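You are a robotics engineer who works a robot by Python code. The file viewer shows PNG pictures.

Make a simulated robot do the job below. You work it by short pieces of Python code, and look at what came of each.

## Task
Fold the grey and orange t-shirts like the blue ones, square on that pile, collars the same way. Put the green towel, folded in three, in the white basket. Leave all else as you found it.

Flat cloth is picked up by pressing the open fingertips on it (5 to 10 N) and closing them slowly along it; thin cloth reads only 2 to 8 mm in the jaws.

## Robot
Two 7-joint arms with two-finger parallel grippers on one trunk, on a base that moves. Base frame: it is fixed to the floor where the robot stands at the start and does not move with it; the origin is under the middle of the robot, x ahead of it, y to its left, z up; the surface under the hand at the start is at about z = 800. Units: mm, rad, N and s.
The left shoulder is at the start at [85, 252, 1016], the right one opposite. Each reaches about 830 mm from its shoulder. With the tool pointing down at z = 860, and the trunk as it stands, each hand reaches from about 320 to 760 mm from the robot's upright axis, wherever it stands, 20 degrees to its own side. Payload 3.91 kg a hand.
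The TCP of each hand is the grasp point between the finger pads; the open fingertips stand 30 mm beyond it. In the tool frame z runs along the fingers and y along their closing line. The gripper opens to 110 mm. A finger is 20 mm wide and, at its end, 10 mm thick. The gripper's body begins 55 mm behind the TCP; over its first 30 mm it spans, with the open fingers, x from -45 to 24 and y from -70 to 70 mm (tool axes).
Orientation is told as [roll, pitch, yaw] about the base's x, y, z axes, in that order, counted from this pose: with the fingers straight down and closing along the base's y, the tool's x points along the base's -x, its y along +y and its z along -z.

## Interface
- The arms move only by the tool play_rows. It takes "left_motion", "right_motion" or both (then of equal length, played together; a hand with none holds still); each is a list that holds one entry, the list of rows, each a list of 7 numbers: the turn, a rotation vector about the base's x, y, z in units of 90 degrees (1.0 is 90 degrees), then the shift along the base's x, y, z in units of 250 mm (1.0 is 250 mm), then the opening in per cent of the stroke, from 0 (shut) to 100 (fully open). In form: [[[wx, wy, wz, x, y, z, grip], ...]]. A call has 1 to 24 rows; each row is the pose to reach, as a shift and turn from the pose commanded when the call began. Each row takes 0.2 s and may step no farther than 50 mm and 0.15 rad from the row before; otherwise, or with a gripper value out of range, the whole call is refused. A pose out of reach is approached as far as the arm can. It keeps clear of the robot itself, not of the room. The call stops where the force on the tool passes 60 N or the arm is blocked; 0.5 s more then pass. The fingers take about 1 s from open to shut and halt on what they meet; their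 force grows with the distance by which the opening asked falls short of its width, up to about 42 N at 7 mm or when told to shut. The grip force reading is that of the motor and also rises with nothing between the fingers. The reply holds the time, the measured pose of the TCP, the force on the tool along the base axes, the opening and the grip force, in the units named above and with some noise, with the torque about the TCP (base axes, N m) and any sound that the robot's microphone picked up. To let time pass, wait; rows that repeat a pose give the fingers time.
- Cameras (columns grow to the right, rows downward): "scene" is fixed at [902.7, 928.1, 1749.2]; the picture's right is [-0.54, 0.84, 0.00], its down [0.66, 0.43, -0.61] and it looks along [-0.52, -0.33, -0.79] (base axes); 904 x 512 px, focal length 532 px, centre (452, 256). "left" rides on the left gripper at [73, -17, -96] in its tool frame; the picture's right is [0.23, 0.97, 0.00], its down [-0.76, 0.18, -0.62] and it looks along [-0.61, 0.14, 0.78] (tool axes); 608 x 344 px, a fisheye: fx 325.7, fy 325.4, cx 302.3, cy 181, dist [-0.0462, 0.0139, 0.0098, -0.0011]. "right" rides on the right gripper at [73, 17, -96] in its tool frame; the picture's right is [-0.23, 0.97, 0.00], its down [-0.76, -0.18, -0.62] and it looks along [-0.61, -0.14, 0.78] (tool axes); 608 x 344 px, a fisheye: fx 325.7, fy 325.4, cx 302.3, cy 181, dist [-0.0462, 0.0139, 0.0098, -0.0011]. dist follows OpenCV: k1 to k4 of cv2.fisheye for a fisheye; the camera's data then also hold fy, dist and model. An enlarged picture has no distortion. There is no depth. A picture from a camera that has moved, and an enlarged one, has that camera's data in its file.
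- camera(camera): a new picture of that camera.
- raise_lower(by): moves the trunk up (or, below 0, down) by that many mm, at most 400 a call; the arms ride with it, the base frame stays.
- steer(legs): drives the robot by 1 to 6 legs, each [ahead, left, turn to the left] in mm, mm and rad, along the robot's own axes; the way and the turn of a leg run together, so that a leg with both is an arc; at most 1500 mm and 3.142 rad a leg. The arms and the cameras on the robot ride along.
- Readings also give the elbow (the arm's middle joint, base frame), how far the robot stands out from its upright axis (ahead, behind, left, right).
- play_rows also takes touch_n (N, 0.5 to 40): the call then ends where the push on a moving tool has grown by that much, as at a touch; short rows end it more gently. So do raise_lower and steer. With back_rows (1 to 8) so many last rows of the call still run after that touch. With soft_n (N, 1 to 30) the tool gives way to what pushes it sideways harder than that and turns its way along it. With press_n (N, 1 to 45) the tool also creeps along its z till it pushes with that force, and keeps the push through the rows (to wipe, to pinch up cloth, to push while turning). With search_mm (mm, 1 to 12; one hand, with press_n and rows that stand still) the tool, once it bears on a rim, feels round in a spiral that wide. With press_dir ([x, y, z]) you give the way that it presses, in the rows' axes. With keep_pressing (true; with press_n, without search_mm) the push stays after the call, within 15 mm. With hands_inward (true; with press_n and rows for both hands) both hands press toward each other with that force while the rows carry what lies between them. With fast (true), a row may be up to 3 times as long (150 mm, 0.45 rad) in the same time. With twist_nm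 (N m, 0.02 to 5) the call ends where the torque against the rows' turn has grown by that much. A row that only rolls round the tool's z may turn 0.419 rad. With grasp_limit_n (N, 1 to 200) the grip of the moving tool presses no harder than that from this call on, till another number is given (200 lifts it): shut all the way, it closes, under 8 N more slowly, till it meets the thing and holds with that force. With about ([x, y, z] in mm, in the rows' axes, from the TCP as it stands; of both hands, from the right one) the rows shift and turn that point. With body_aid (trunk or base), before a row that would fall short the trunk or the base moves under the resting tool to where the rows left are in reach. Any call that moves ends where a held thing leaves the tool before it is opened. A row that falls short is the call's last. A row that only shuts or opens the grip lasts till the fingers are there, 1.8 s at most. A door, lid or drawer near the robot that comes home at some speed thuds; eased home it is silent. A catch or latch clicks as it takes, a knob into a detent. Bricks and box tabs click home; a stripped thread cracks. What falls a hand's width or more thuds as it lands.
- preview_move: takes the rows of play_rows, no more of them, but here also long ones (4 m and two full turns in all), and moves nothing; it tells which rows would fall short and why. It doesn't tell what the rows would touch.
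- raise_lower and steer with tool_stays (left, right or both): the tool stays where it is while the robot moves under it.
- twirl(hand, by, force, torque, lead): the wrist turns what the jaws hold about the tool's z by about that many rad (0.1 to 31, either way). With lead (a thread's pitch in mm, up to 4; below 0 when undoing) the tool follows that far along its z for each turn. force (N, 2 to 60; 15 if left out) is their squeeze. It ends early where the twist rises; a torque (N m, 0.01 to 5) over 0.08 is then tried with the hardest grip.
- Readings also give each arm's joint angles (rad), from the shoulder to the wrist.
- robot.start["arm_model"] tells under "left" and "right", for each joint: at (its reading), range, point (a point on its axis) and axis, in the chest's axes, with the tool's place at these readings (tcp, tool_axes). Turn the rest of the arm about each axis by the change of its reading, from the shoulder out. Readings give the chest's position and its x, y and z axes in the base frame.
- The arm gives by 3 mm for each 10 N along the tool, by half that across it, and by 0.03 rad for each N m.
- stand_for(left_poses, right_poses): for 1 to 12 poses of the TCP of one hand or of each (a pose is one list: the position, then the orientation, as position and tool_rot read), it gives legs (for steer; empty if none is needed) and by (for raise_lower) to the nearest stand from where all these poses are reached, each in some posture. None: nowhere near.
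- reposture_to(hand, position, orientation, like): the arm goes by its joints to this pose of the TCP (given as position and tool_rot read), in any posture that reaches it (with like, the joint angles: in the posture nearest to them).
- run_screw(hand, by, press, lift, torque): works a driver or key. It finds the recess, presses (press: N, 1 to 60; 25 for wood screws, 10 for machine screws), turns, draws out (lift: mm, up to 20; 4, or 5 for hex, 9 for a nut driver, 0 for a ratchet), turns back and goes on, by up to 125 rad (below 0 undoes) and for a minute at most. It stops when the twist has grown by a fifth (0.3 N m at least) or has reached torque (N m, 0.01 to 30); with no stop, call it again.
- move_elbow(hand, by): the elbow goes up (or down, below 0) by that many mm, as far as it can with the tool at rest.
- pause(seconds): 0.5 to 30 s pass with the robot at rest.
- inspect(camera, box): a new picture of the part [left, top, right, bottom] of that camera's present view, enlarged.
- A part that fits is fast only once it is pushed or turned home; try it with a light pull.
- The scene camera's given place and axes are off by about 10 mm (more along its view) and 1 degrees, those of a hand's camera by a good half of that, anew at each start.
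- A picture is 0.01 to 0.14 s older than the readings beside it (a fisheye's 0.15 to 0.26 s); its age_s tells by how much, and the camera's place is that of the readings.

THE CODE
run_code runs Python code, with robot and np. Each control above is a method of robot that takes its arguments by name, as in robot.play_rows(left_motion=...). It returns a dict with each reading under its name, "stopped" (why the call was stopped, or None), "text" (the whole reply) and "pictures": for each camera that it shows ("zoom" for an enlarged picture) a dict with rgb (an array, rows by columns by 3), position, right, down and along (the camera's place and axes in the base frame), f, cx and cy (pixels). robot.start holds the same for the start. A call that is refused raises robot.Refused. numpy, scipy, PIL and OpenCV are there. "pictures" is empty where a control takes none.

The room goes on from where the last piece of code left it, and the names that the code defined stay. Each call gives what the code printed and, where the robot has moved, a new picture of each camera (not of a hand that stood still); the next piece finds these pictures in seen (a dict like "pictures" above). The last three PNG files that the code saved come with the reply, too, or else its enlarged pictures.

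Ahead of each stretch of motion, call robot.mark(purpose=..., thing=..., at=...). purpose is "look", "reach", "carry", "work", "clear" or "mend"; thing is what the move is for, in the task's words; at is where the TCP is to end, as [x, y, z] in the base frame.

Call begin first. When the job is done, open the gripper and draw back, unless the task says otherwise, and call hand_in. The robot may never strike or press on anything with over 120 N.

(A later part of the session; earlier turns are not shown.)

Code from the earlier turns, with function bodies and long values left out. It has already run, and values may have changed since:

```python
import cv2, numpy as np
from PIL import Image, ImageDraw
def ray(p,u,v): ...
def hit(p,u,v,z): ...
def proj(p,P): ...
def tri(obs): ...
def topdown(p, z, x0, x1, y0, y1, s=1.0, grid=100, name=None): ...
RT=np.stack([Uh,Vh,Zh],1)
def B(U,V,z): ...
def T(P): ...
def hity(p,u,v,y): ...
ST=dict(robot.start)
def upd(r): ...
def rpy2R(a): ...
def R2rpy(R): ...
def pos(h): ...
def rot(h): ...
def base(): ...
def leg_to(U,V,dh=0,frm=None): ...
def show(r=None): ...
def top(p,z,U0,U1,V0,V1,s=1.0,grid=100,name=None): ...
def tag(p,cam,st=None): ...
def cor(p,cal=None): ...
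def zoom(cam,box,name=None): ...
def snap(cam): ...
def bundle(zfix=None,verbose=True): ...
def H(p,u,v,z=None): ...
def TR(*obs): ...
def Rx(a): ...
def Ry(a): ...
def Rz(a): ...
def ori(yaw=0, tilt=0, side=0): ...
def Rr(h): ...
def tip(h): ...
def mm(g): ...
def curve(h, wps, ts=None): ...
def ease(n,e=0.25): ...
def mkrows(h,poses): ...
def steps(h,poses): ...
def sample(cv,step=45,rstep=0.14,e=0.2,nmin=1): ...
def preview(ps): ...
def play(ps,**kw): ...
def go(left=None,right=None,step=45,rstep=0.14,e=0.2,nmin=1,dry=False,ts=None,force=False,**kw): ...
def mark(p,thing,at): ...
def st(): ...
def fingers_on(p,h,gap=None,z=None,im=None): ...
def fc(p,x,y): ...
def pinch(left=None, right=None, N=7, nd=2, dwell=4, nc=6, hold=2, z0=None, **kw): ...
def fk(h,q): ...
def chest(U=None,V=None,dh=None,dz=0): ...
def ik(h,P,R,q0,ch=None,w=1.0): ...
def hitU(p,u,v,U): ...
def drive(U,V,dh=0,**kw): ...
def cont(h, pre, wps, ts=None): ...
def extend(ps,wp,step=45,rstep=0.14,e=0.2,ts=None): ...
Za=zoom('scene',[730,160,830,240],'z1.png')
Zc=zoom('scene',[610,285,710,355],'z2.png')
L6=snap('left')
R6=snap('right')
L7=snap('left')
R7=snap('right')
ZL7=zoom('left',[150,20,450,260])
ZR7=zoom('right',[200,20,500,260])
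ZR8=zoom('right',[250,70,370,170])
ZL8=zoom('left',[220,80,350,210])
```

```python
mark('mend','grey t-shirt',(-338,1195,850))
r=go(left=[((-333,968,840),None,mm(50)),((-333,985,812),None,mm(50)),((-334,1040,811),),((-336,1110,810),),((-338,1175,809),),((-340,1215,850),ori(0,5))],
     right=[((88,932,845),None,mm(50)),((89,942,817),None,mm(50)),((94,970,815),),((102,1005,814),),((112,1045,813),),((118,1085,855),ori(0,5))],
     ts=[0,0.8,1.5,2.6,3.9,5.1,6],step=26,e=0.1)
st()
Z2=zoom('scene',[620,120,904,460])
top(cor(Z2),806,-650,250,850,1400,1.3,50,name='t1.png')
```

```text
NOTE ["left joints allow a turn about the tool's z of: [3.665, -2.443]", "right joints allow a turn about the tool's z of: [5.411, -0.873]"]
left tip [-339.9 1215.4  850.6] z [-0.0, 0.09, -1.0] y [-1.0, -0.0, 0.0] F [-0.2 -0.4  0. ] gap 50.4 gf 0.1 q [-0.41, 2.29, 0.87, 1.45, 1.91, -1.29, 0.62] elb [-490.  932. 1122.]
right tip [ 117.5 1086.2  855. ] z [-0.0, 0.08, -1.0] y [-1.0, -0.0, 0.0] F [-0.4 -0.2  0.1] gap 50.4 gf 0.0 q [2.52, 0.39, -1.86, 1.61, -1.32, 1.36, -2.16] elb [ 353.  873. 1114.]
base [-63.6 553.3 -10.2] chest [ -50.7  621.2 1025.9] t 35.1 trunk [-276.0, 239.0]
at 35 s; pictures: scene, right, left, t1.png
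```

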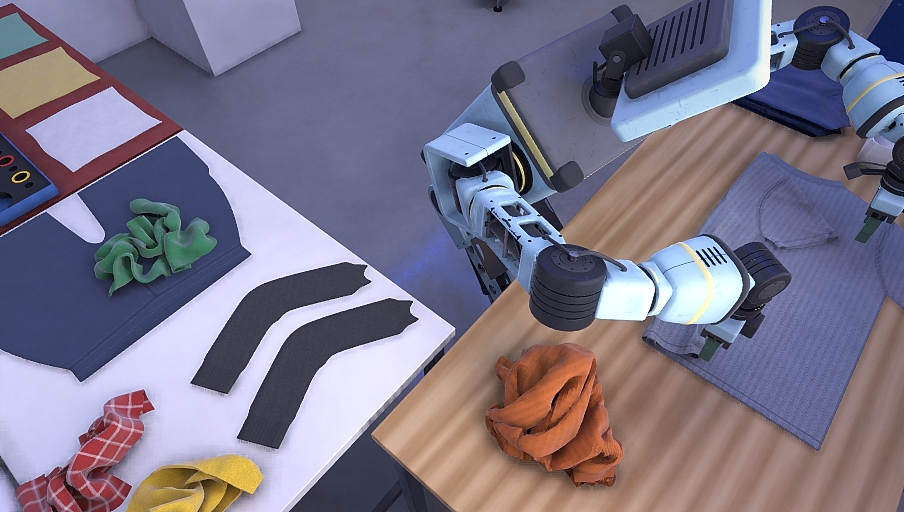

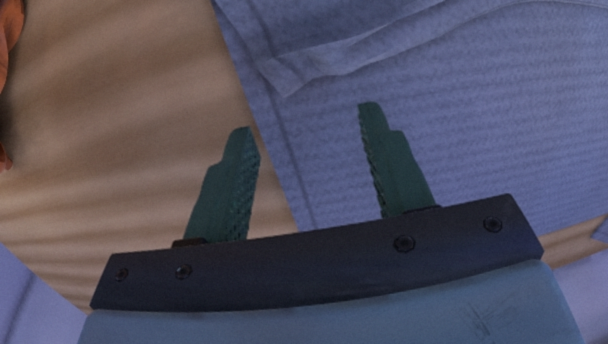

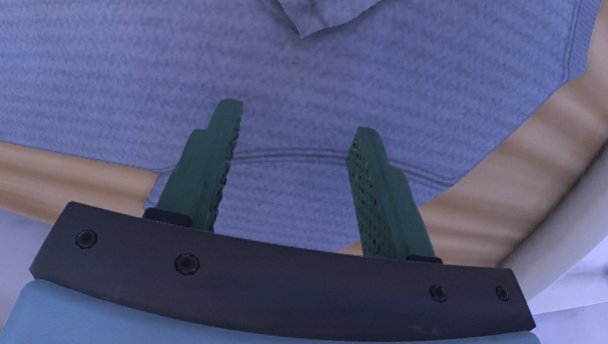

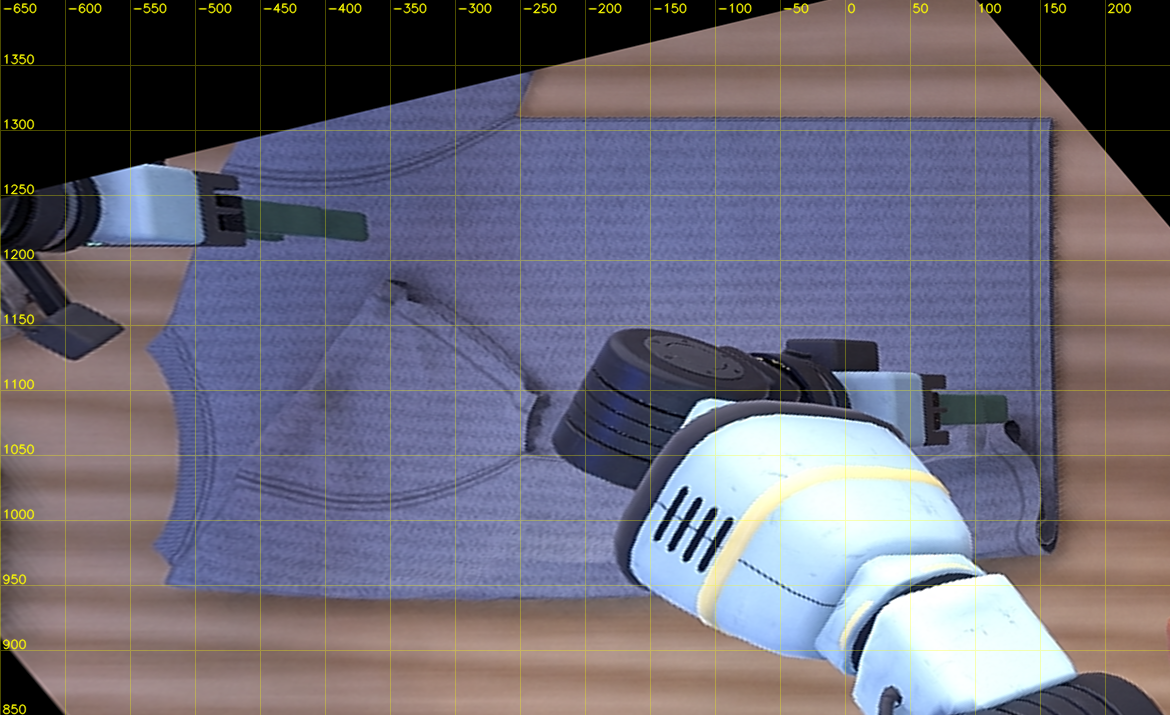

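```python
Zc3=zoom('scene',[630,300,730,375],'z2.png')
ZR9=zoom('right',[200,0,480,140],'z1.png')
R9=snap('right')
top(cor(R9),808,-300,250,880,1200,2,50,name='t1.png')
```

```text
at 35 s; pictures: z2.png, z1.png, t1.png
```

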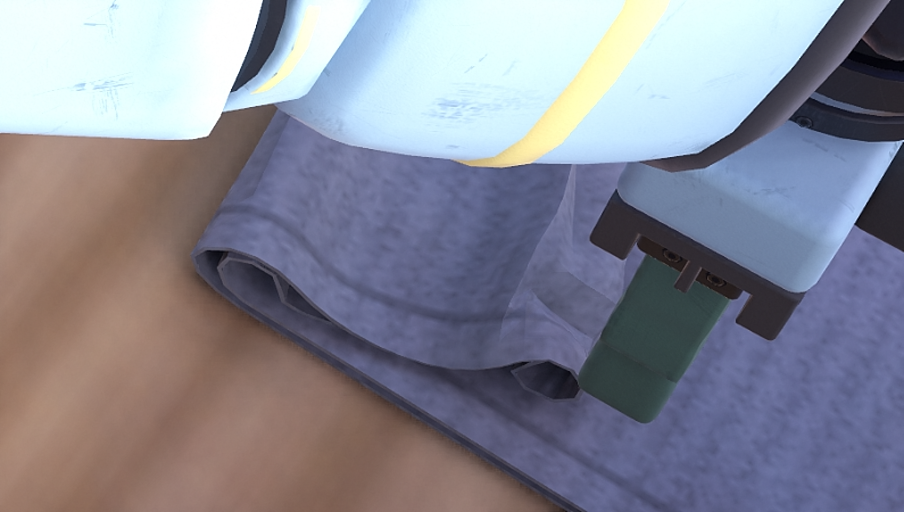

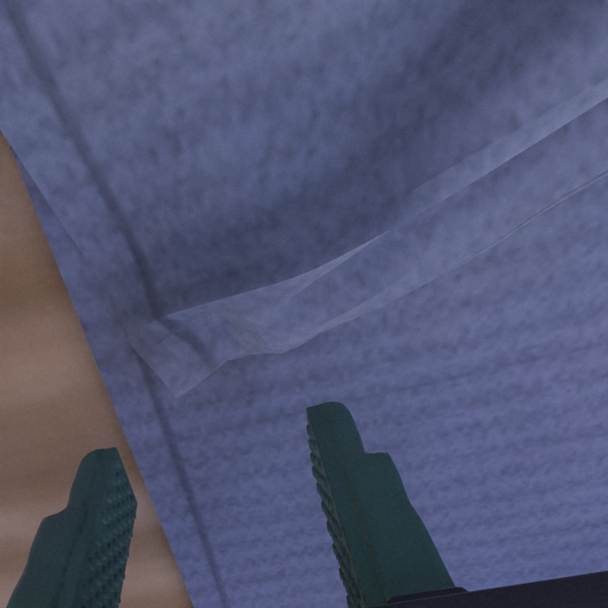

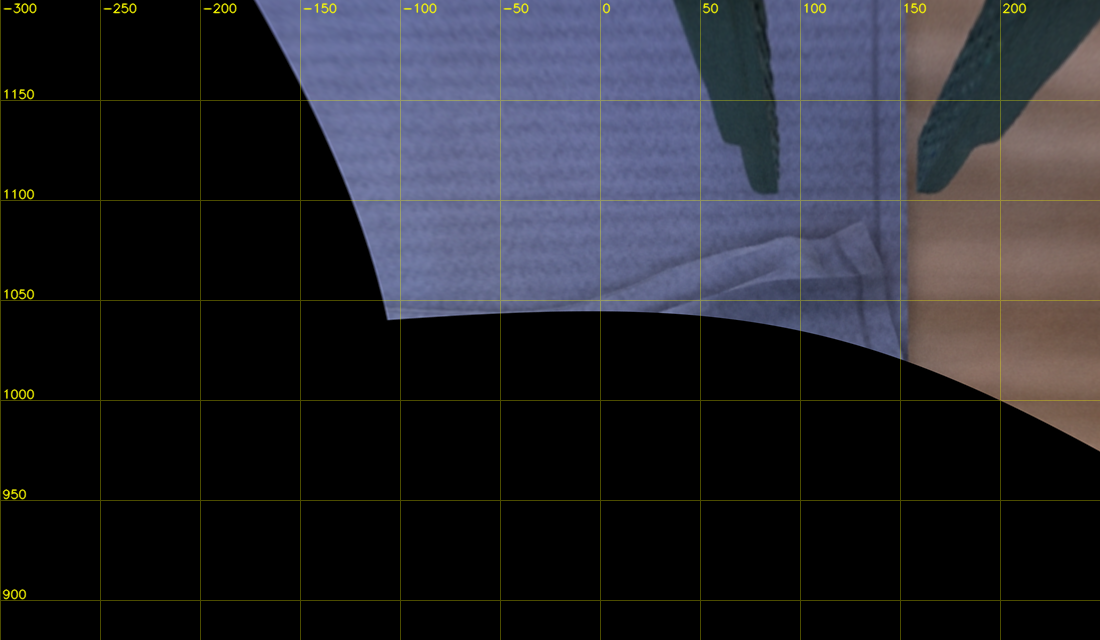

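```python
mark('mend','grey t-shirt',(100,1058,842))
P=tip('right'); R=ori(0,0)
ps={'right':[(np.array(p,float),R,mm(50)) for p in[(108,1070,842),(100,1058,826),(100,1058,820),(100,1058,817),(100,1058,815),(100,1058,813),(100,1058,811),(100,1058,809),(100,1058,807)]]}
r=play(ps,touch_n=1.2); st()
Zc3=zoom('scene',[630,300,730,375],'z2.png')
```

```text
NOTE ["right joints allow a turn about the tool's z of: [5.411, -0.873]", "stopped in row 6 (right hand): the force on the tool changed by as much as was asked; the commanded pose now lies on the row's line, as far along as the tool got"]
STOPPED stopped in row 6 (right hand): the force on the tool changed by as much as was asked; the commanded pose now lies on the row's line, as far along as the tool got
left tip [-339.7 1215.1  850.2] z [-0.0, 0.09, -1.0] y [-1.0, -0.0, 0.0] F [-0.1 -0.4  0. ] gap 50.4 gf 0.1 q [-0.41, 2.29, 0.87, 1.45, 1.91, -1.29, 0.62] elb [-490.  932. 1122.]
right tip [  99.9 1057.6  816.1] z [-0.0, 0.01, -1.0] y [-1.0, -0.0, 0.0] F [-0.3 -0.1  0.9] gap 50.4 gf 0.0 q [2.46, 0.37, -1.87, 1.67, -1.33, 1.35, -2.09] elb [ 348.  881. 1095.]
base [-63.6 553.3 -10.2] chest [ -50.7  621.2 1025.9] t 38.2 trunk [-274.0, 240.0]
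at 38 s; pictures: scene, right, z2.png
```

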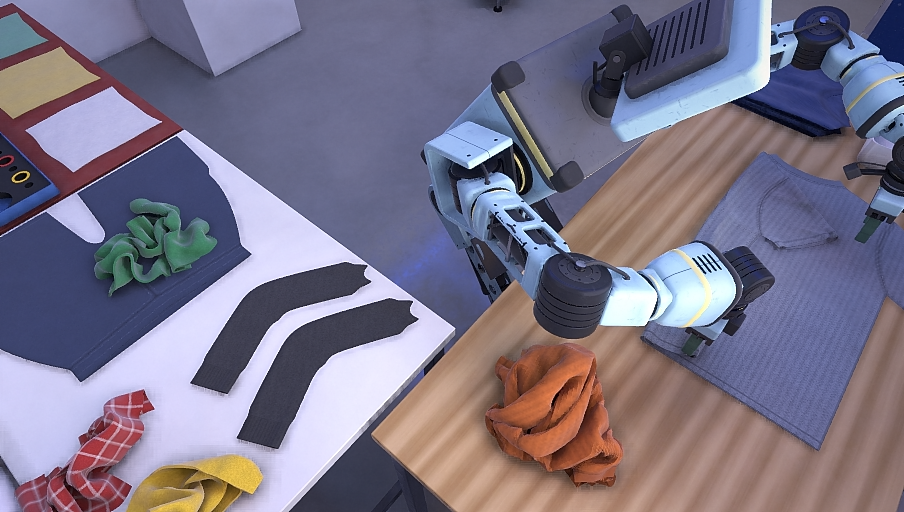

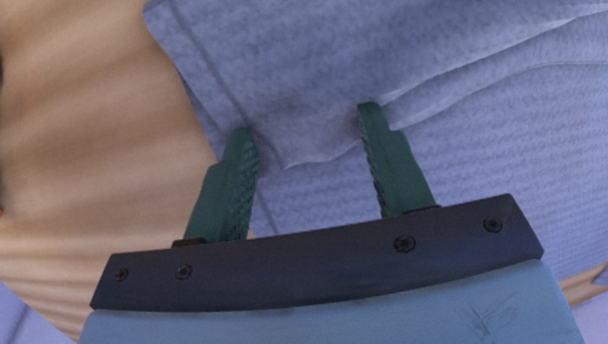

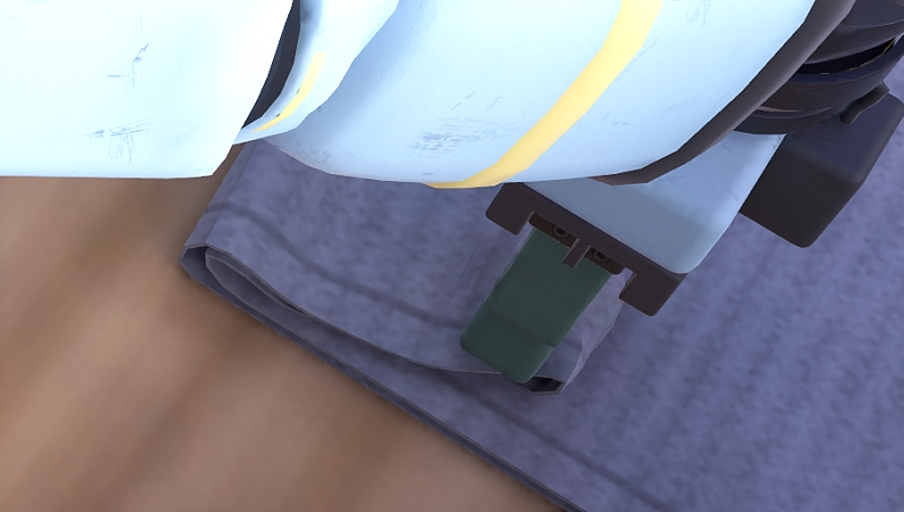

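```python
ps={'right':[(np.array(p,float),R,mm(50)) for p in[(100,1050,816),(101,1040,815),(102,1029,813.5),(103,1018,812),(104,1007,811.5),(105,997,811.5),(105,991,811.5),(105,991,822),(106,1000,850),(108,1020,880)]]}
r=play(ps); st()
Zc3=zoom('scene',[610,285,730,375],'z2.png')
R9=snap('right')
top(cor(R9),808,-300,250,880,1200,2,50,name='t1.png')
```

```text
NOTE ["right joints allow a turn about the tool's z of: [5.236, -1.047]"]
left tip [-339.7 1215.2  850. ] z [-0.0, 0.09, -1.0] y [-1.0, -0.0, 0.0] F [-0.2 -0.4  0.1] gap 50.4 gf 0.1 q [-0.41, 2.29, 0.87, 1.45, 1.91, -1.29, 0.62] elb [-490.  932. 1122.]
right tip [ 108.1 1020.2  880.5] z [-0.0, -0.0, -1.0] y [-1.0, -0.0, 0.0] F [-0.1 -0.   0. ] gap 50.4 gf 0.1 q [2.57, 0.45, -1.8, 1.79, -1.23, 1.45, -2.04] elb [ 369.  858. 1128.]
base [-63.6 553.3 -10.2] chest [ -51.   621.1 1026.8] t 40.6 trunk [-274.0, 240.0]
at 41 s; pictures: scene, right, z2.png, t1.png
```

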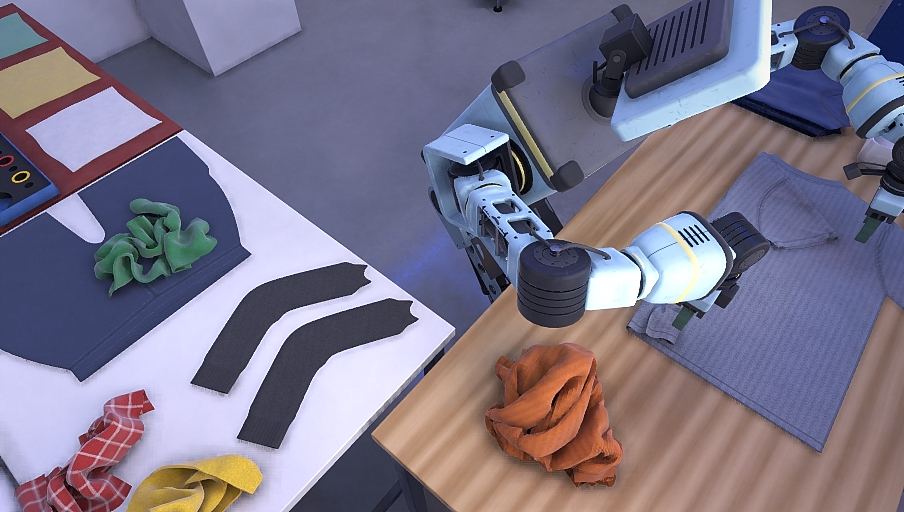

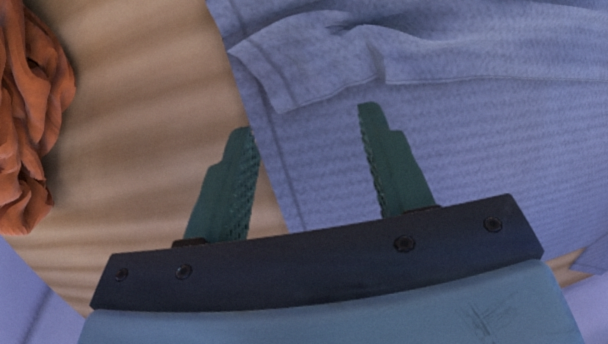

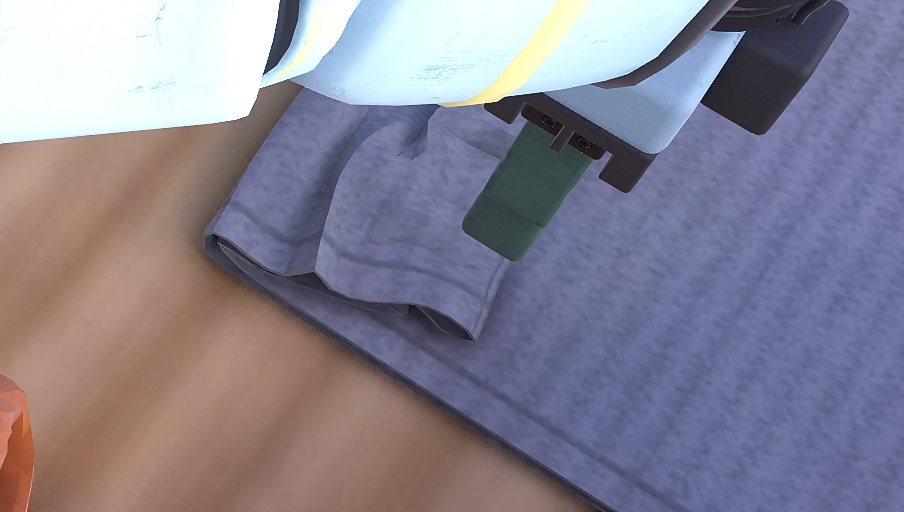

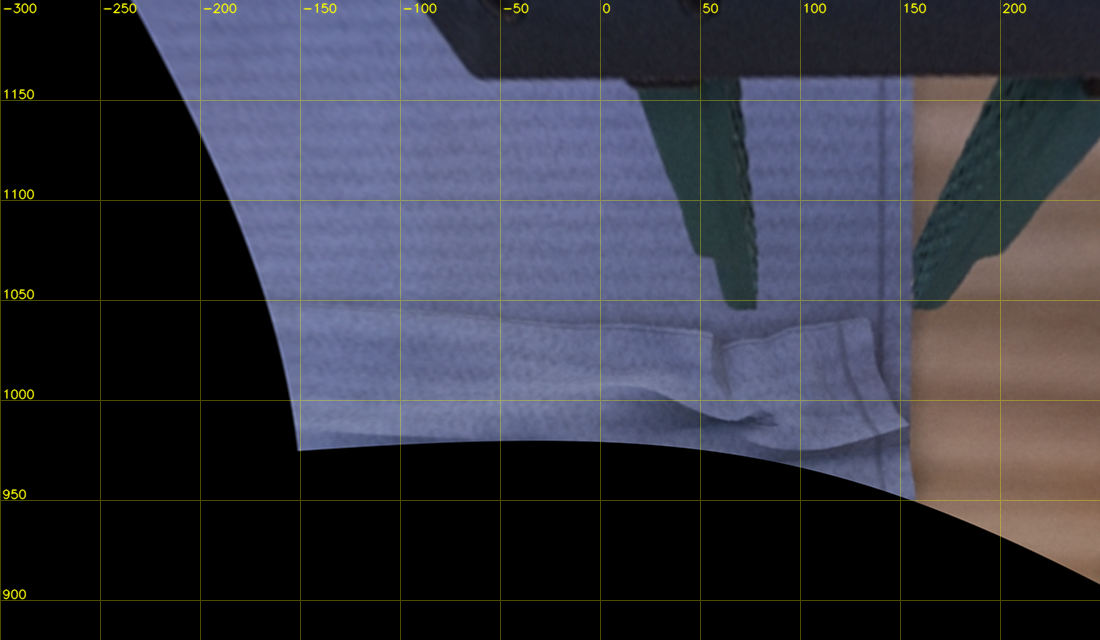

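```python
def swing(h,qa,qb,ch=None):
    c,C=ch or chest(); P=np.array([c+C@fk(h,qa+(qb-qa)*s)[0] for s in np.linspace(0,1,21)])
    d=P[-1]-P[0]; t=np.clip(((P-P[0])@d)/max(d@d,1e-6),0,1)
    return np.linalg.norm(P-P[0]-t[:,None]*d,axis=1).max(),P[:,2].min()-min(P[0,2],P[-1,2]),P[:,0].min()
ch=chest(-115,598,0)
qa0=np.array(ST['left_joint angles'])
for Pa in((-400,1000,930),(-450,1000,930),(-480,1100,930),(-500,1200,930)):
  qa,e,el=ik('left',Pa,ori(0,0),qa0,ch)
  for Pb,t in(((-400,1100,930),0),((-380,1250,900),15)):
    qb,e2,el2=ik('left',Pb,ori(0,t),[2.4,0.4,-1.9,1.5,1.8,-1.2,0.8],ch)
    print(Pa,Pb,np.round(qa,2).tolist(),np.round(qb,2).tolist(),round(e,1),round(e2,1),np.round(swing('left',qa,qb,ch)))
for t in(24,28,32):
    q,e,el=ik('left',(-366,1412,805),ori(0,t),[2.3,0.2,-1.9,1,1.8,-1.2,0.8],ch); print(t,np.round(q,2).tolist(),round(e,1))
    q,e,el=ik('left',(-366,1412,805),ori(0,t+12),qa0,ch); print('  flipped',t+12,np.round(q,2).tolist(),round(e,1))
q,e,el=ik('right',(138,1293,804),ori(-90,0),[2.3,0.2,-1.9,1,-1.5,1.4,-0.8],ch); print(np.round(q,2).tolist(),round(e,1))
```

```text
(-400, 1000, 930) (-400, 1100, 930) [-0.04, 2.09, 0.95, 2.2, 2.04, -1.51, 0.99] [2.74, 0.92, -1.89, 1.83, 1.92, -1.62, 0.86] 0.0 0.0 [ 129.  -51. -527.]
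(-400, 1000, 930) (-380, 1250, 900) [-0.04, 2.09, 0.95, 2.2, 2.04, -1.51, 0.99] [2.6, 0.69, -1.94, 1.45, 1.73, -1.33, 0.72] 0.0 0.0 [ 162.  -75. -553.]
(-450, 1000, 930) (-400, 1100, 930) [-0.03, 1.94, 0.96, 2.17, 1.97, -1.63, 0.88] [2.74, 0.92, -1.89, 1.83, 1.92, -1.62, 0.86] 0.0 0.0 [  85.  -56. -531.]
(-450, 1000, 930) (-380, 1250, 900) [-0.03, 1.94, 0.96, 2.17, 1.97, -1.63, 0.88] [2.6, 0.69, -1.94, 1.45, 1.73, -1.33, 0.72] 0.0 0.0 [ 126.  -80. -553.]
(-480, 1100, 930) (-400, 1100, 930) [-0.15, 2.13, 0.91, 1.77, 1.97, -1.55, 0.62] [2.74, 0.92, -1.89, 1.83, 1.92, -1.62, 0.86] 0.0 0.0 [ 161.  -74. -618.]
(-480, 1100, 930) (-380, 1250, 900) [-0.15, 2.13, 0.91, 1.77, 1.97, -1.55, 0.62] [2.6, 0.69, -1.94, 1.45, 1.73, -1.33, 0.72] 0.0 0.0 [ 192. -110. -653.]
(-500, 1200, 930) (-400, 1100, 930) [-0.35, 2.37, 0.94, 1.28, 2.02, -1.54, 0.36] [2.74, 0.92, -1.89, 1.83, 1.92, -1.62, 0.86] 0.0 0.0 [ 286.  -88. -725.]
(-500, 1200, 930) (-380, 1250, 900) [-0.35, 2.37, 0.94, 1.28, 2.02, -1.54, 0.36] [2.6, 0.69, -1.94, 1.45, 1.73, -1.33, 0.72] 0.0 0.0 [ 324. -137. -774.]
24 [2.23, 0.19, -1.89, 0.41, 1.78, -1.08, 0.23] 0.0
  flipped 36 [-1.02, 2.54, 1.57, 1.19, 1.14, -0.95, 0.71] 37.0
28 [2.26, 0.3, -1.92, 0.66, 1.7, -0.98, 0.39] 0.0
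  flipped 40 [-1.04, 2.54, 1.57, 1.2, 1.06, -0.91, 0.77] 28.3
32 [2.28, 0.36, -1.96, 0.81, 1.62, -0.89, 0.52] 0.0
  flipped 44 [-1.06, 2.54, 1.57, 1.22, 0.97, -0.87, 0.83] 20.2
[2.29, 0.39, -1.81, 0.83, -1.36, 1.49, -1.15] 0.0
at 41 s; pictures: none, as the robot has not moved
```

```python
mark('reach','grey t-shirt',(-366,1400,850))
r=go(left=[((-360,1170,910),ori(0,3)),((-440,1005,965),ori(0,0),mm(42))])
r=drive(-115,596,0,tool_stays='both'); st()
def repost(h,P,R,like=None):
    P=np.array(P,float); kw={} if like is None else dict(like=[float(a) for a in like])
    r=upd(robot.reposture_to(hand=h,position=[float(a) for a in RT@(P-30*R[:,2])],orientation=[float(a) for a in R2rpy(RT@R)],**kw))
    if r['stopped']: print('STOPPED',r['stopped'])
    return r
try:
    r=repost('left',(-385,1170,930),ori(0,10),like=[2.6,0.7,-1.9,1.6,1.8,-1.4,0.8]); st()
except robot.Refused as e: print('refused',e)
```

```text
NOTE ["left joints allow a turn about the tool's z of: [3.665, -2.269]"]
left tip [-439.3 1005.3  964.9] z [0.0, 0.0, -1.0] y [-1.0, 0.0, 0.0] F [ 0.  -0.4  0. ] gap 41.4 gf 0.0 q [0.08, 2.03, 0.91, 2.09, 2.07, -1.64, 0.86] elb [-653.  786. 1150.]
right tip [ 108.9 1019.   880.2] z [0.0, -0.01, -1.0] y [-1.0, 0.0, -0.0] F [-0.2 -0.1  0.1] gap 50.4 gf 0.0 q [2.68, 0.91, -1.86, 2.17, -1.26, 1.5, -1.94] elb [ 384.  883. 1114.]
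base [-117.4  596.1   -0.3] chest [-114.3  664.8 1025.3] t 44.8 trunk [-274.0, 241.0]
left tip [-385.2 1170.5  929.8] z [0.0, 0.17, -0.99] y [-1.0, -0.0, -0.0] F [-0.1 -0.2  0. ] gap 41.4 gf 0.1 q [2.64, 0.84, -1.81, 1.69, 1.76, -1.52, 0.83] elb [-593.  906. 1115.]
right tip [ 108.7 1019.5  880. ] z [0.0, -0.01, -1.0] y [-1.0, 0.0, -0.0] F [-0.3 -0.  -0.1] gap 50.4 gf 0.1 q [2.68, 0.91, -1.86, 2.17, -1.26, 1.5, -1.94] elb [ 384.  883. 1114.]
base [-117.5  596.2   -0.3] chest [-114.4  665.6 1025.1] t 50.9 trunk [-274.0, 241.0]
at 51 s; pictures: scene, left
```

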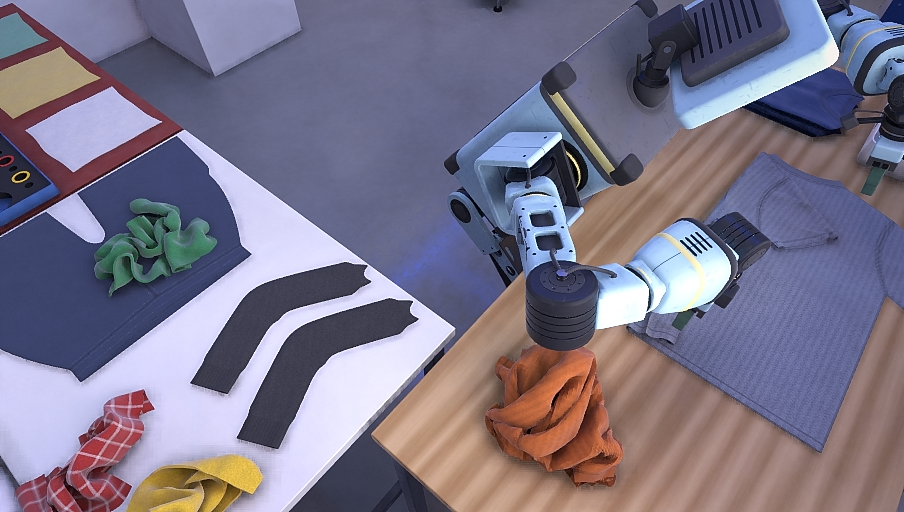

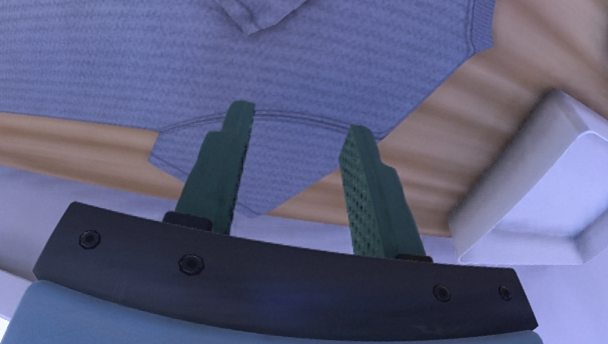

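```python
r=go(left=[((-370,1340,865),ori(0,22)),((-367,1404,826),ori(0,27),mm(40))],right=[((125,1190,880),ori(-55,0)),((141,1287,824),ori(-90,0),mm(31))])
st()
ZL=zoom('left',[200,20,400,220]); ZR=zoom('right',[210,40,410,240])
Image.fromarray(np.hstack([fingers_on(ZL,'left',z=801),fingers_on(ZR,'right',z=803)])).save('z1.png')
```

```text
NOTE ["left joints allow a turn about the tool's z of: [3.316, -2.618]", "right joints allow a turn about the tool's z of: [4.189, -1.745]"]
left tip [-367.  1403.9  825.8] z [-0.0, 0.46, -0.89] y [-1.0, -0.0, 0.0] F [-0.1 -0.3  0. ] gap 41.4 gf 0.0 q [2.26, 0.34, -1.77, 0.7, 1.57, -1.08, 0.41] elb [-447. 1006. 1034.]
right tip [ 141.4 1287.   823.6] z [0.0, -0.0, -1.0] y [-0.01, 1.0, -0.0] F [-0.2 -0.1  0.1] gap 30.2 gf 0.0 q [2.37, 0.39, -1.92, 0.85, -1.26, 1.48, -1.16] elb [ 238.  995. 1062.]
base [-117.5  596.2   -0.3] chest [-114.4  665.3 1025.9] t 54.5 trunk [-274.0, 241.0]
at 55 s; pictures: scene, right, left, z1.png
```

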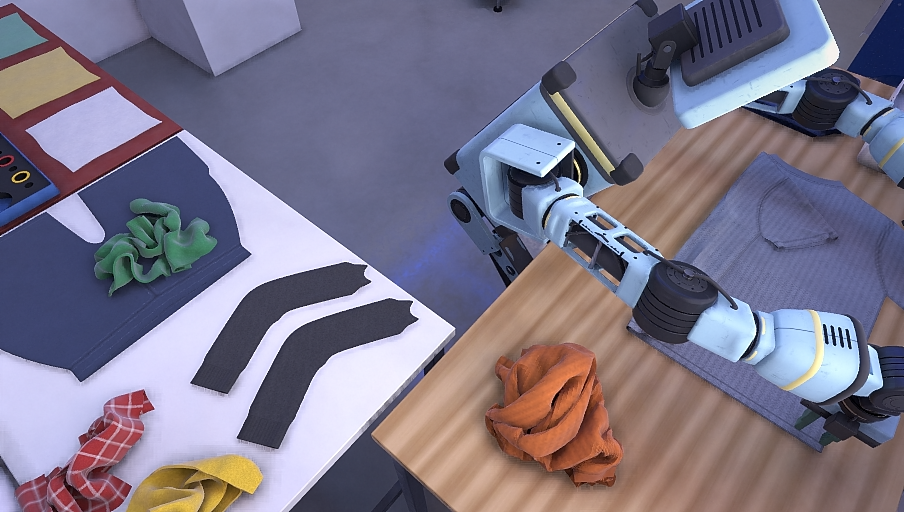

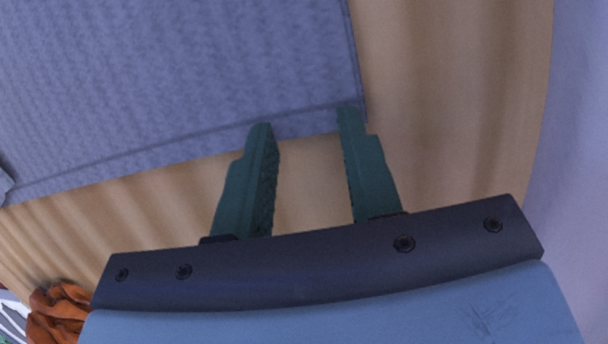

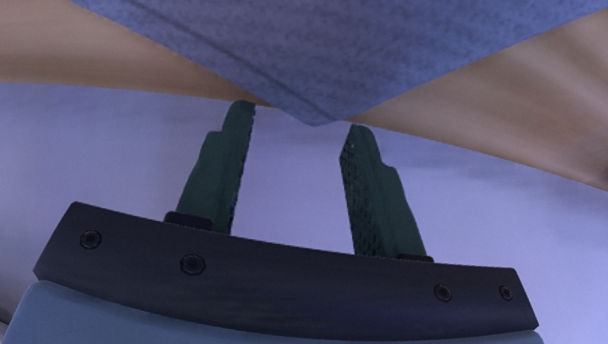

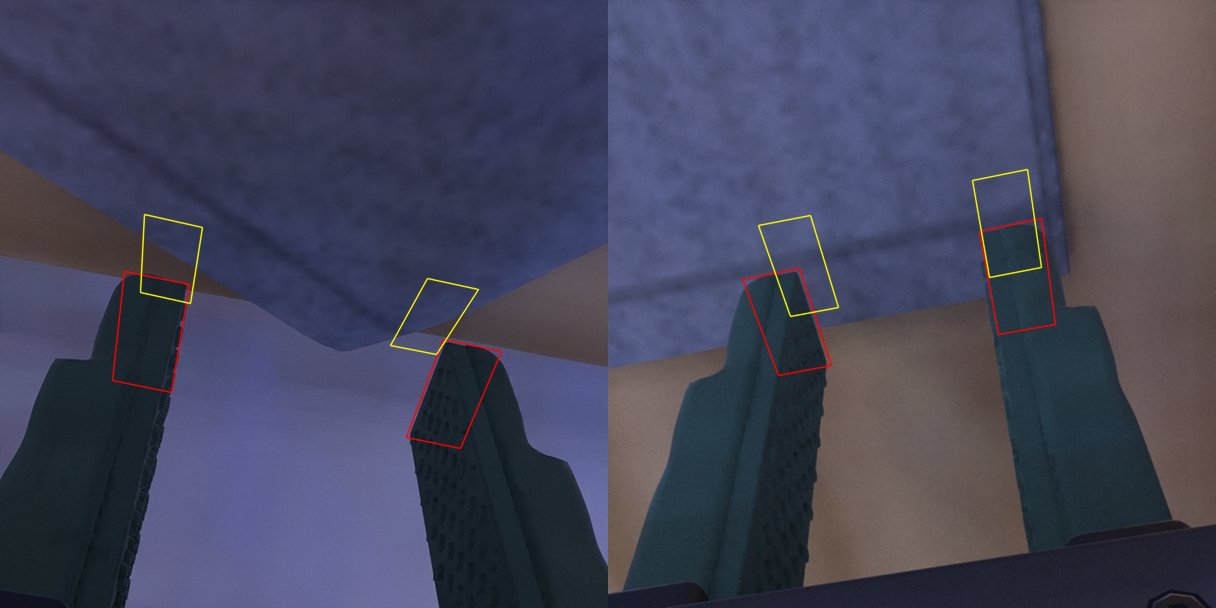

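```python
mark('work','grey t-shirt',(-365,1394,832))
r=pinch(left=dict(at=(-365,1406,810)),right=dict(at=(141,1290,808),shift=(0,-12)),nc=5,dwell=4)
st()
ZL=zoom('left',[200,20,400,220]); ZR=zoom('right',[210,40,410,240])
Image.fromarray(np.hstack([ZL['rgb'],ZR['rgb']])).save('z1.png')
```

```text
NOTE ["left joints allow a turn about the tool's z of: [3.316, -2.618]", "right joints allow a turn about the tool's z of: [4.189, -1.92]"]
left tip [-364.  1413.1  800.6] z [0.0, 0.46, -0.89] y [-1.0, 0.0, -0.0] F [ 1.3 -0.7  7.2] gap 2.9 gf 41.1 q [2.2, 0.28, -1.74, 0.58, 1.57, -1.04, 0.35] elb [-427. 1011. 1015.]
right tip [ 140.3 1278.2  805.3] z [0.0, 0.01, -1.0] y [0.0, 1.0, 0.01] F [-0.4  2.1  6.8] gap 6.8 gf 6.9 q [2.35, 0.43, -1.92, 0.95, -1.29, 1.43, -1.1] elb [ 252.  992. 1057.]
base [-117.5  596.2   -0.2] chest [-114.3  664.2 1025.9] t 57.3 trunk [-274.0, 241.0]
at 58 s; pictures: scene, right, left, z1.png
```

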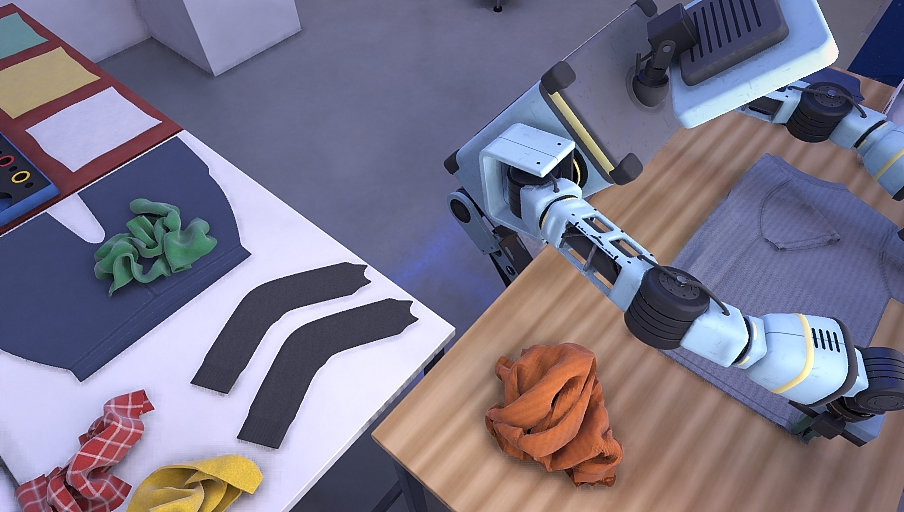

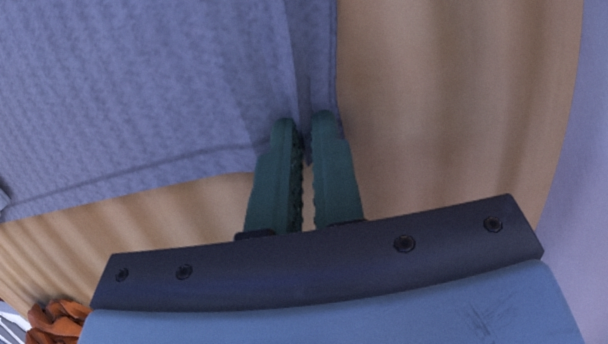

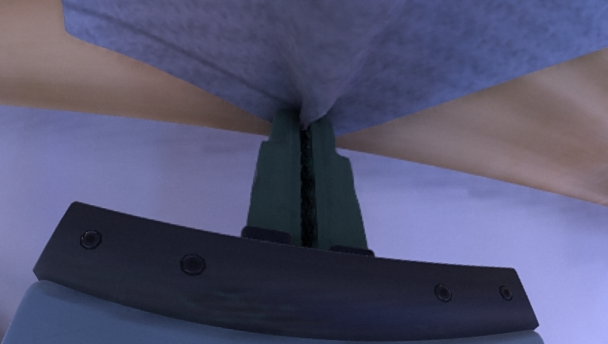

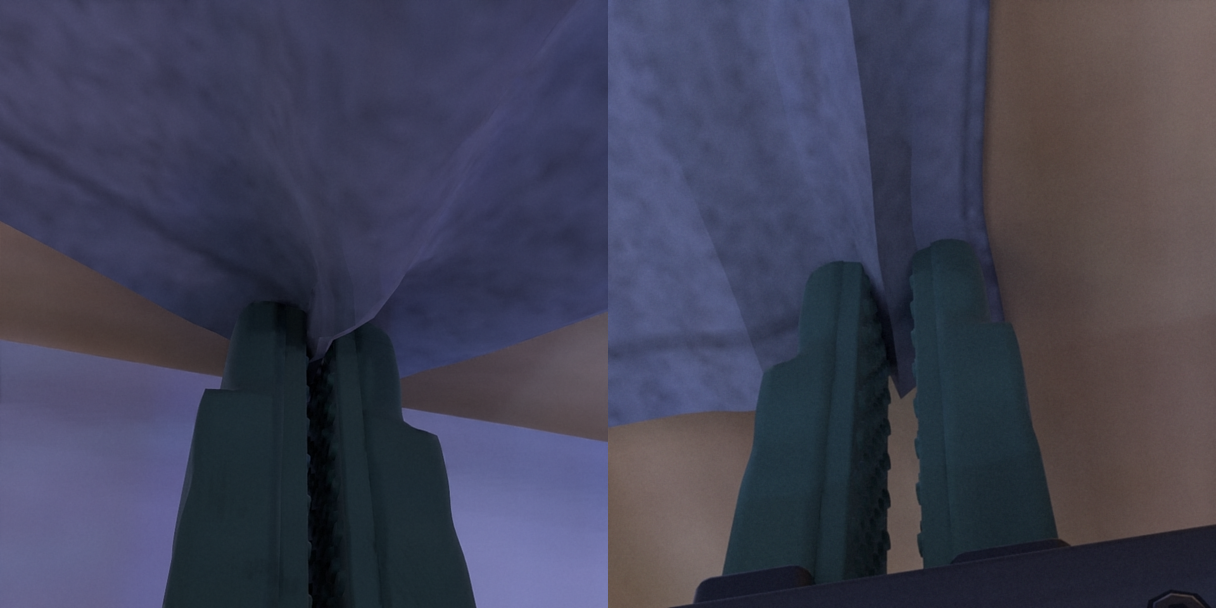

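```python
r=robot.camera(camera='right'); print(r['text'])
Z2=zoom('scene',[620,120,904,460])
top(cor(Z2),806,-650,250,850,1400,1.3,50,name='t1.png')
ZR=zoom('right',[210,40,410,240],'z1.png')
```

```text
taken
at 58 s; pictures: t1.png, z1.png
```

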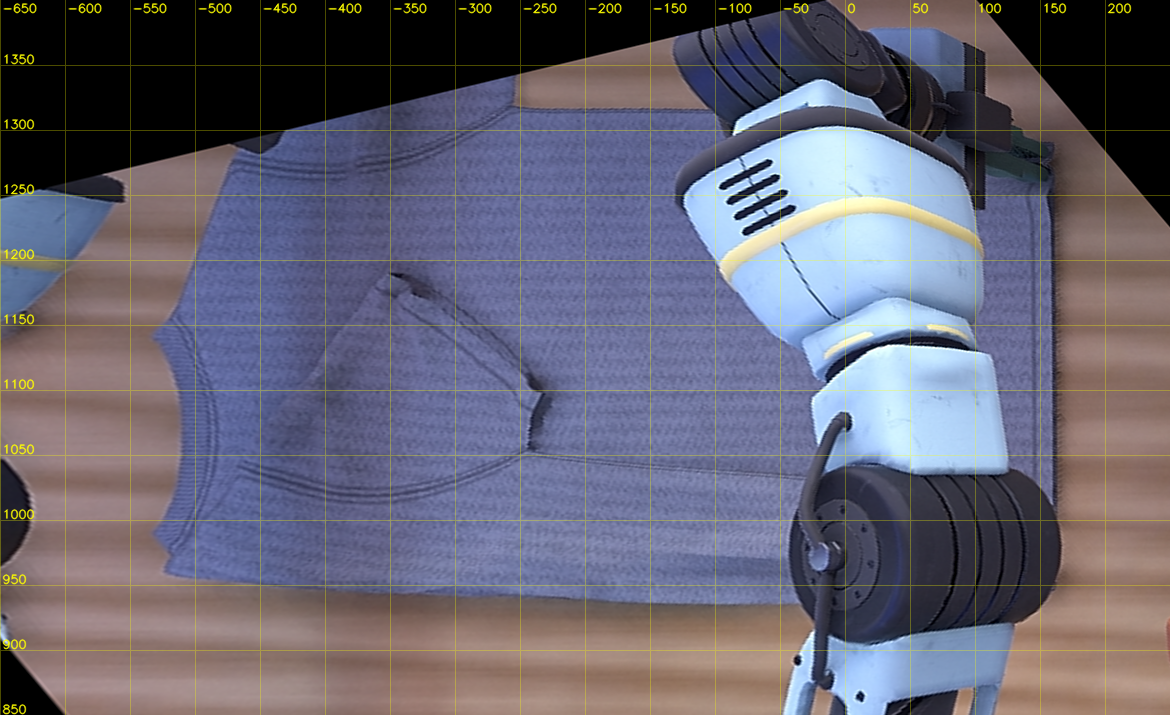

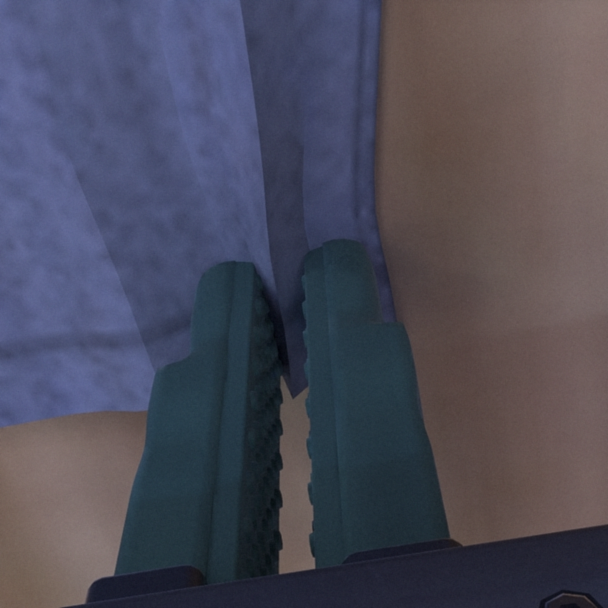

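```python
r=upd(robot.play_rows(right_motion=[[[0,0,0,0,0,0,0]]])); st()
ZR=zoom('right',[210,40,410,240],'z1.png')
```

```text
left tip [-364.  1413.1  800.7] z [0.0, 0.46, -0.89] y [-1.0, 0.0, -0.0] F [ 1.5 -0.8  6.9] gap 2.9 gf 40.8 q [2.2, 0.28, -1.74, 0.58, 1.57, -1.04, 0.35] elb [-427. 1011. 1015.]
right tip [ 140.3 1278.1  805.3] z [0.0, 0.01, -1.0] y [0.0, 1.0, 0.01] F [-0.5  1.8  6.7] gap 6.8 gf 6.4 q [2.35, 0.43, -1.92, 0.95, -1.28, 1.43, -1.1] elb [ 252.  992. 1057.]
base [-117.5  596.2   -0.3] chest [-114.3  664.2 1025.9] t 58.2 trunk [-274.0, 241.0]
at 58 s; pictures: scene, z1.png
```

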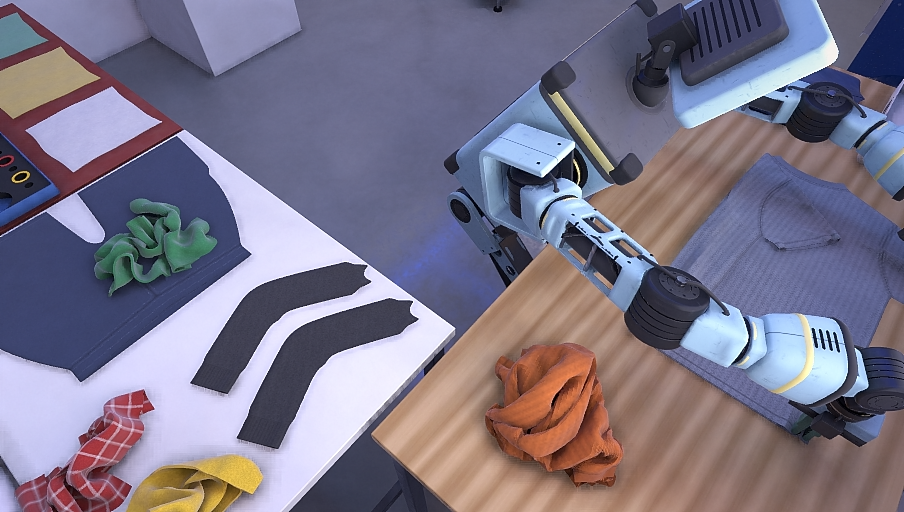

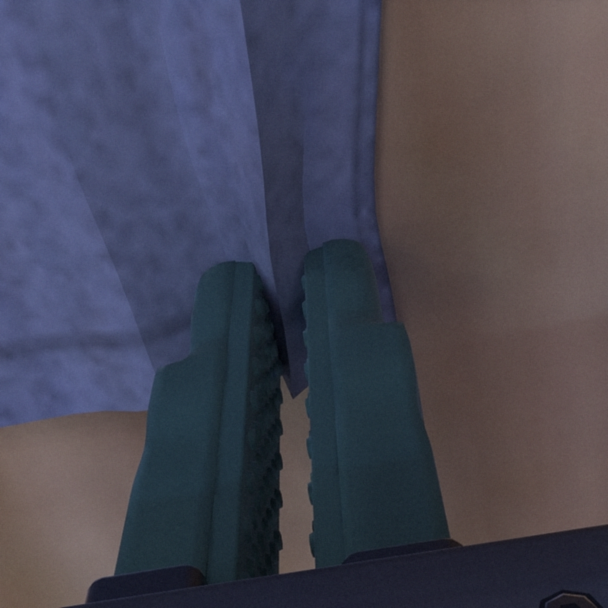

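```python
r=upd(robot.play_rows(right_motion=[[[0,0,0,0,0,0,9],[0,0,0,0,0,0,0],[0,0,0,0,0,0,0]]])); st()
ZR=zoom('right',[210,40,410,240],'z1.png')
```

```text
left tip [-364.  1413.1  800.6] z [0.0, 0.46, -0.89] y [-1.0, 0.0, -0.0] F [ 1.3 -1.9  7.7] gap 2.9 gf 40.7 q [2.2, 0.28, -1.74, 0.58, 1.57, -1.04, 0.35] elb [-427. 1011. 1015.]
right tip [ 139.2 1278.6  805.5] z [0.0, -0.0, -1.0] y [0.0, 1.0, -0.0] F [ 0.5 -0.   2.3] gap 4.0 gf 41.8 q [2.35, 0.42, -1.92, 0.92, -1.28, 1.44, -1.11] elb [ 249.  993. 1056.]
base [-117.5  596.2   -0.3] chest [-114.1  664.4 1025.9] t 64.3 trunk [-274.0, 240.0]
at 64 s; pictures: scene, z1.png
```

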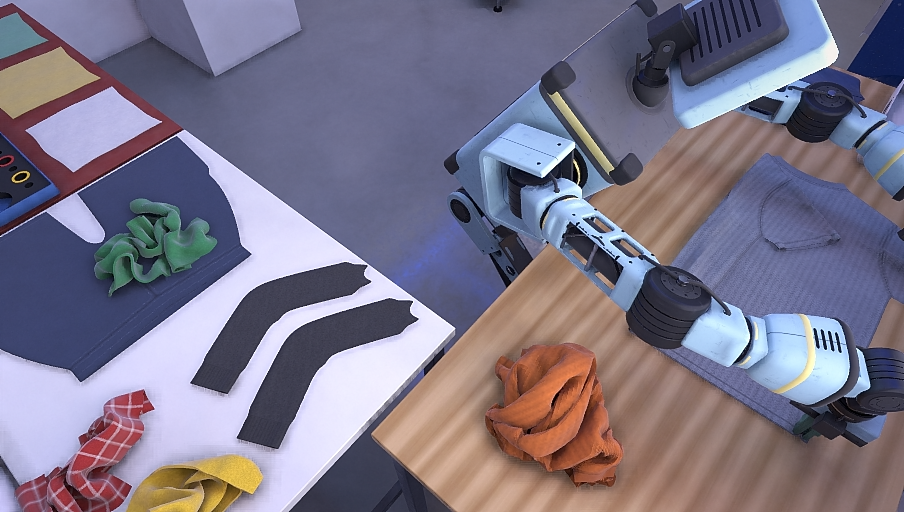

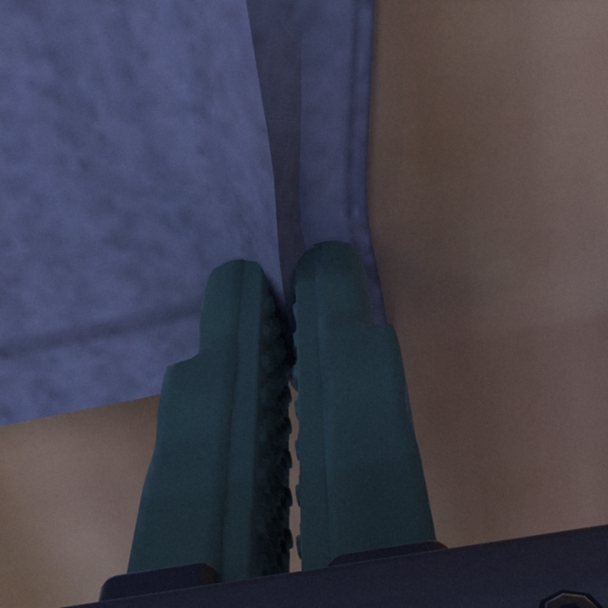

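```python
mark('work','grey t-shirt',(-364,1055,852))
oR=lambda t: Rx(t)@ori(-90,0)
r=go(left=[((-364,1345,882),ori(0,29)),((-364,1272,950),ori(0,33)),((-364,1205,975),ori(0,36)),((-364,1130,915),ori(0,38)),((-364,1076,830),ori(0,38))],
     right=[((139,1264,833),oR(6)),((139,1238,856),oR(14)),((139,1211,864),oR(22)),((140,1184,849),oR(32)),((141,1165,822),oR(42))],ts=[0,1.1,2.1,2.9,3.9,5],step=32)
st()
Z2=zoom('scene',[620,120,904,460])
top(cor(Z2),806,-650,250,850,1400,1.3,50,name='t1.png')
```

```text
NOTE ["left joints allow a turn about the tool's z of: [4.712, -1.571]", "right joints allow a turn about the tool's z of: [3.316, -3.142]"]
left tip [-364.9 1076.5  825. ] z [-0.01, 0.61, -0.79] y [-1.0, -0.0, 0.01] F [ 0.3 -0.3  0.1] gap 2.9 gf 40.5 q [2.39, 1.13, -1.86, 2.5, 0.89, -1.35, 1.48] elb [-654.  849. 1040.]
right tip [ 143.1 1163.8  817.6] z [-0.0, 0.67, -0.74] y [-0.0, 0.74, 0.67] F [-0.5  0.3  0.3] gap 4.0 gf 41.7 q [2.51, 1.0, -2.07, 2.22, -2.32, 1.1, -0.1] elb [ 404.  875. 1065.]
base [-117.5  596.2   -0.3] chest [-114.4  665.2 1024.7] t 69.5 trunk [-274.0, 240.0]
at 70 s; pictures: scene, right, left, t1.png
```

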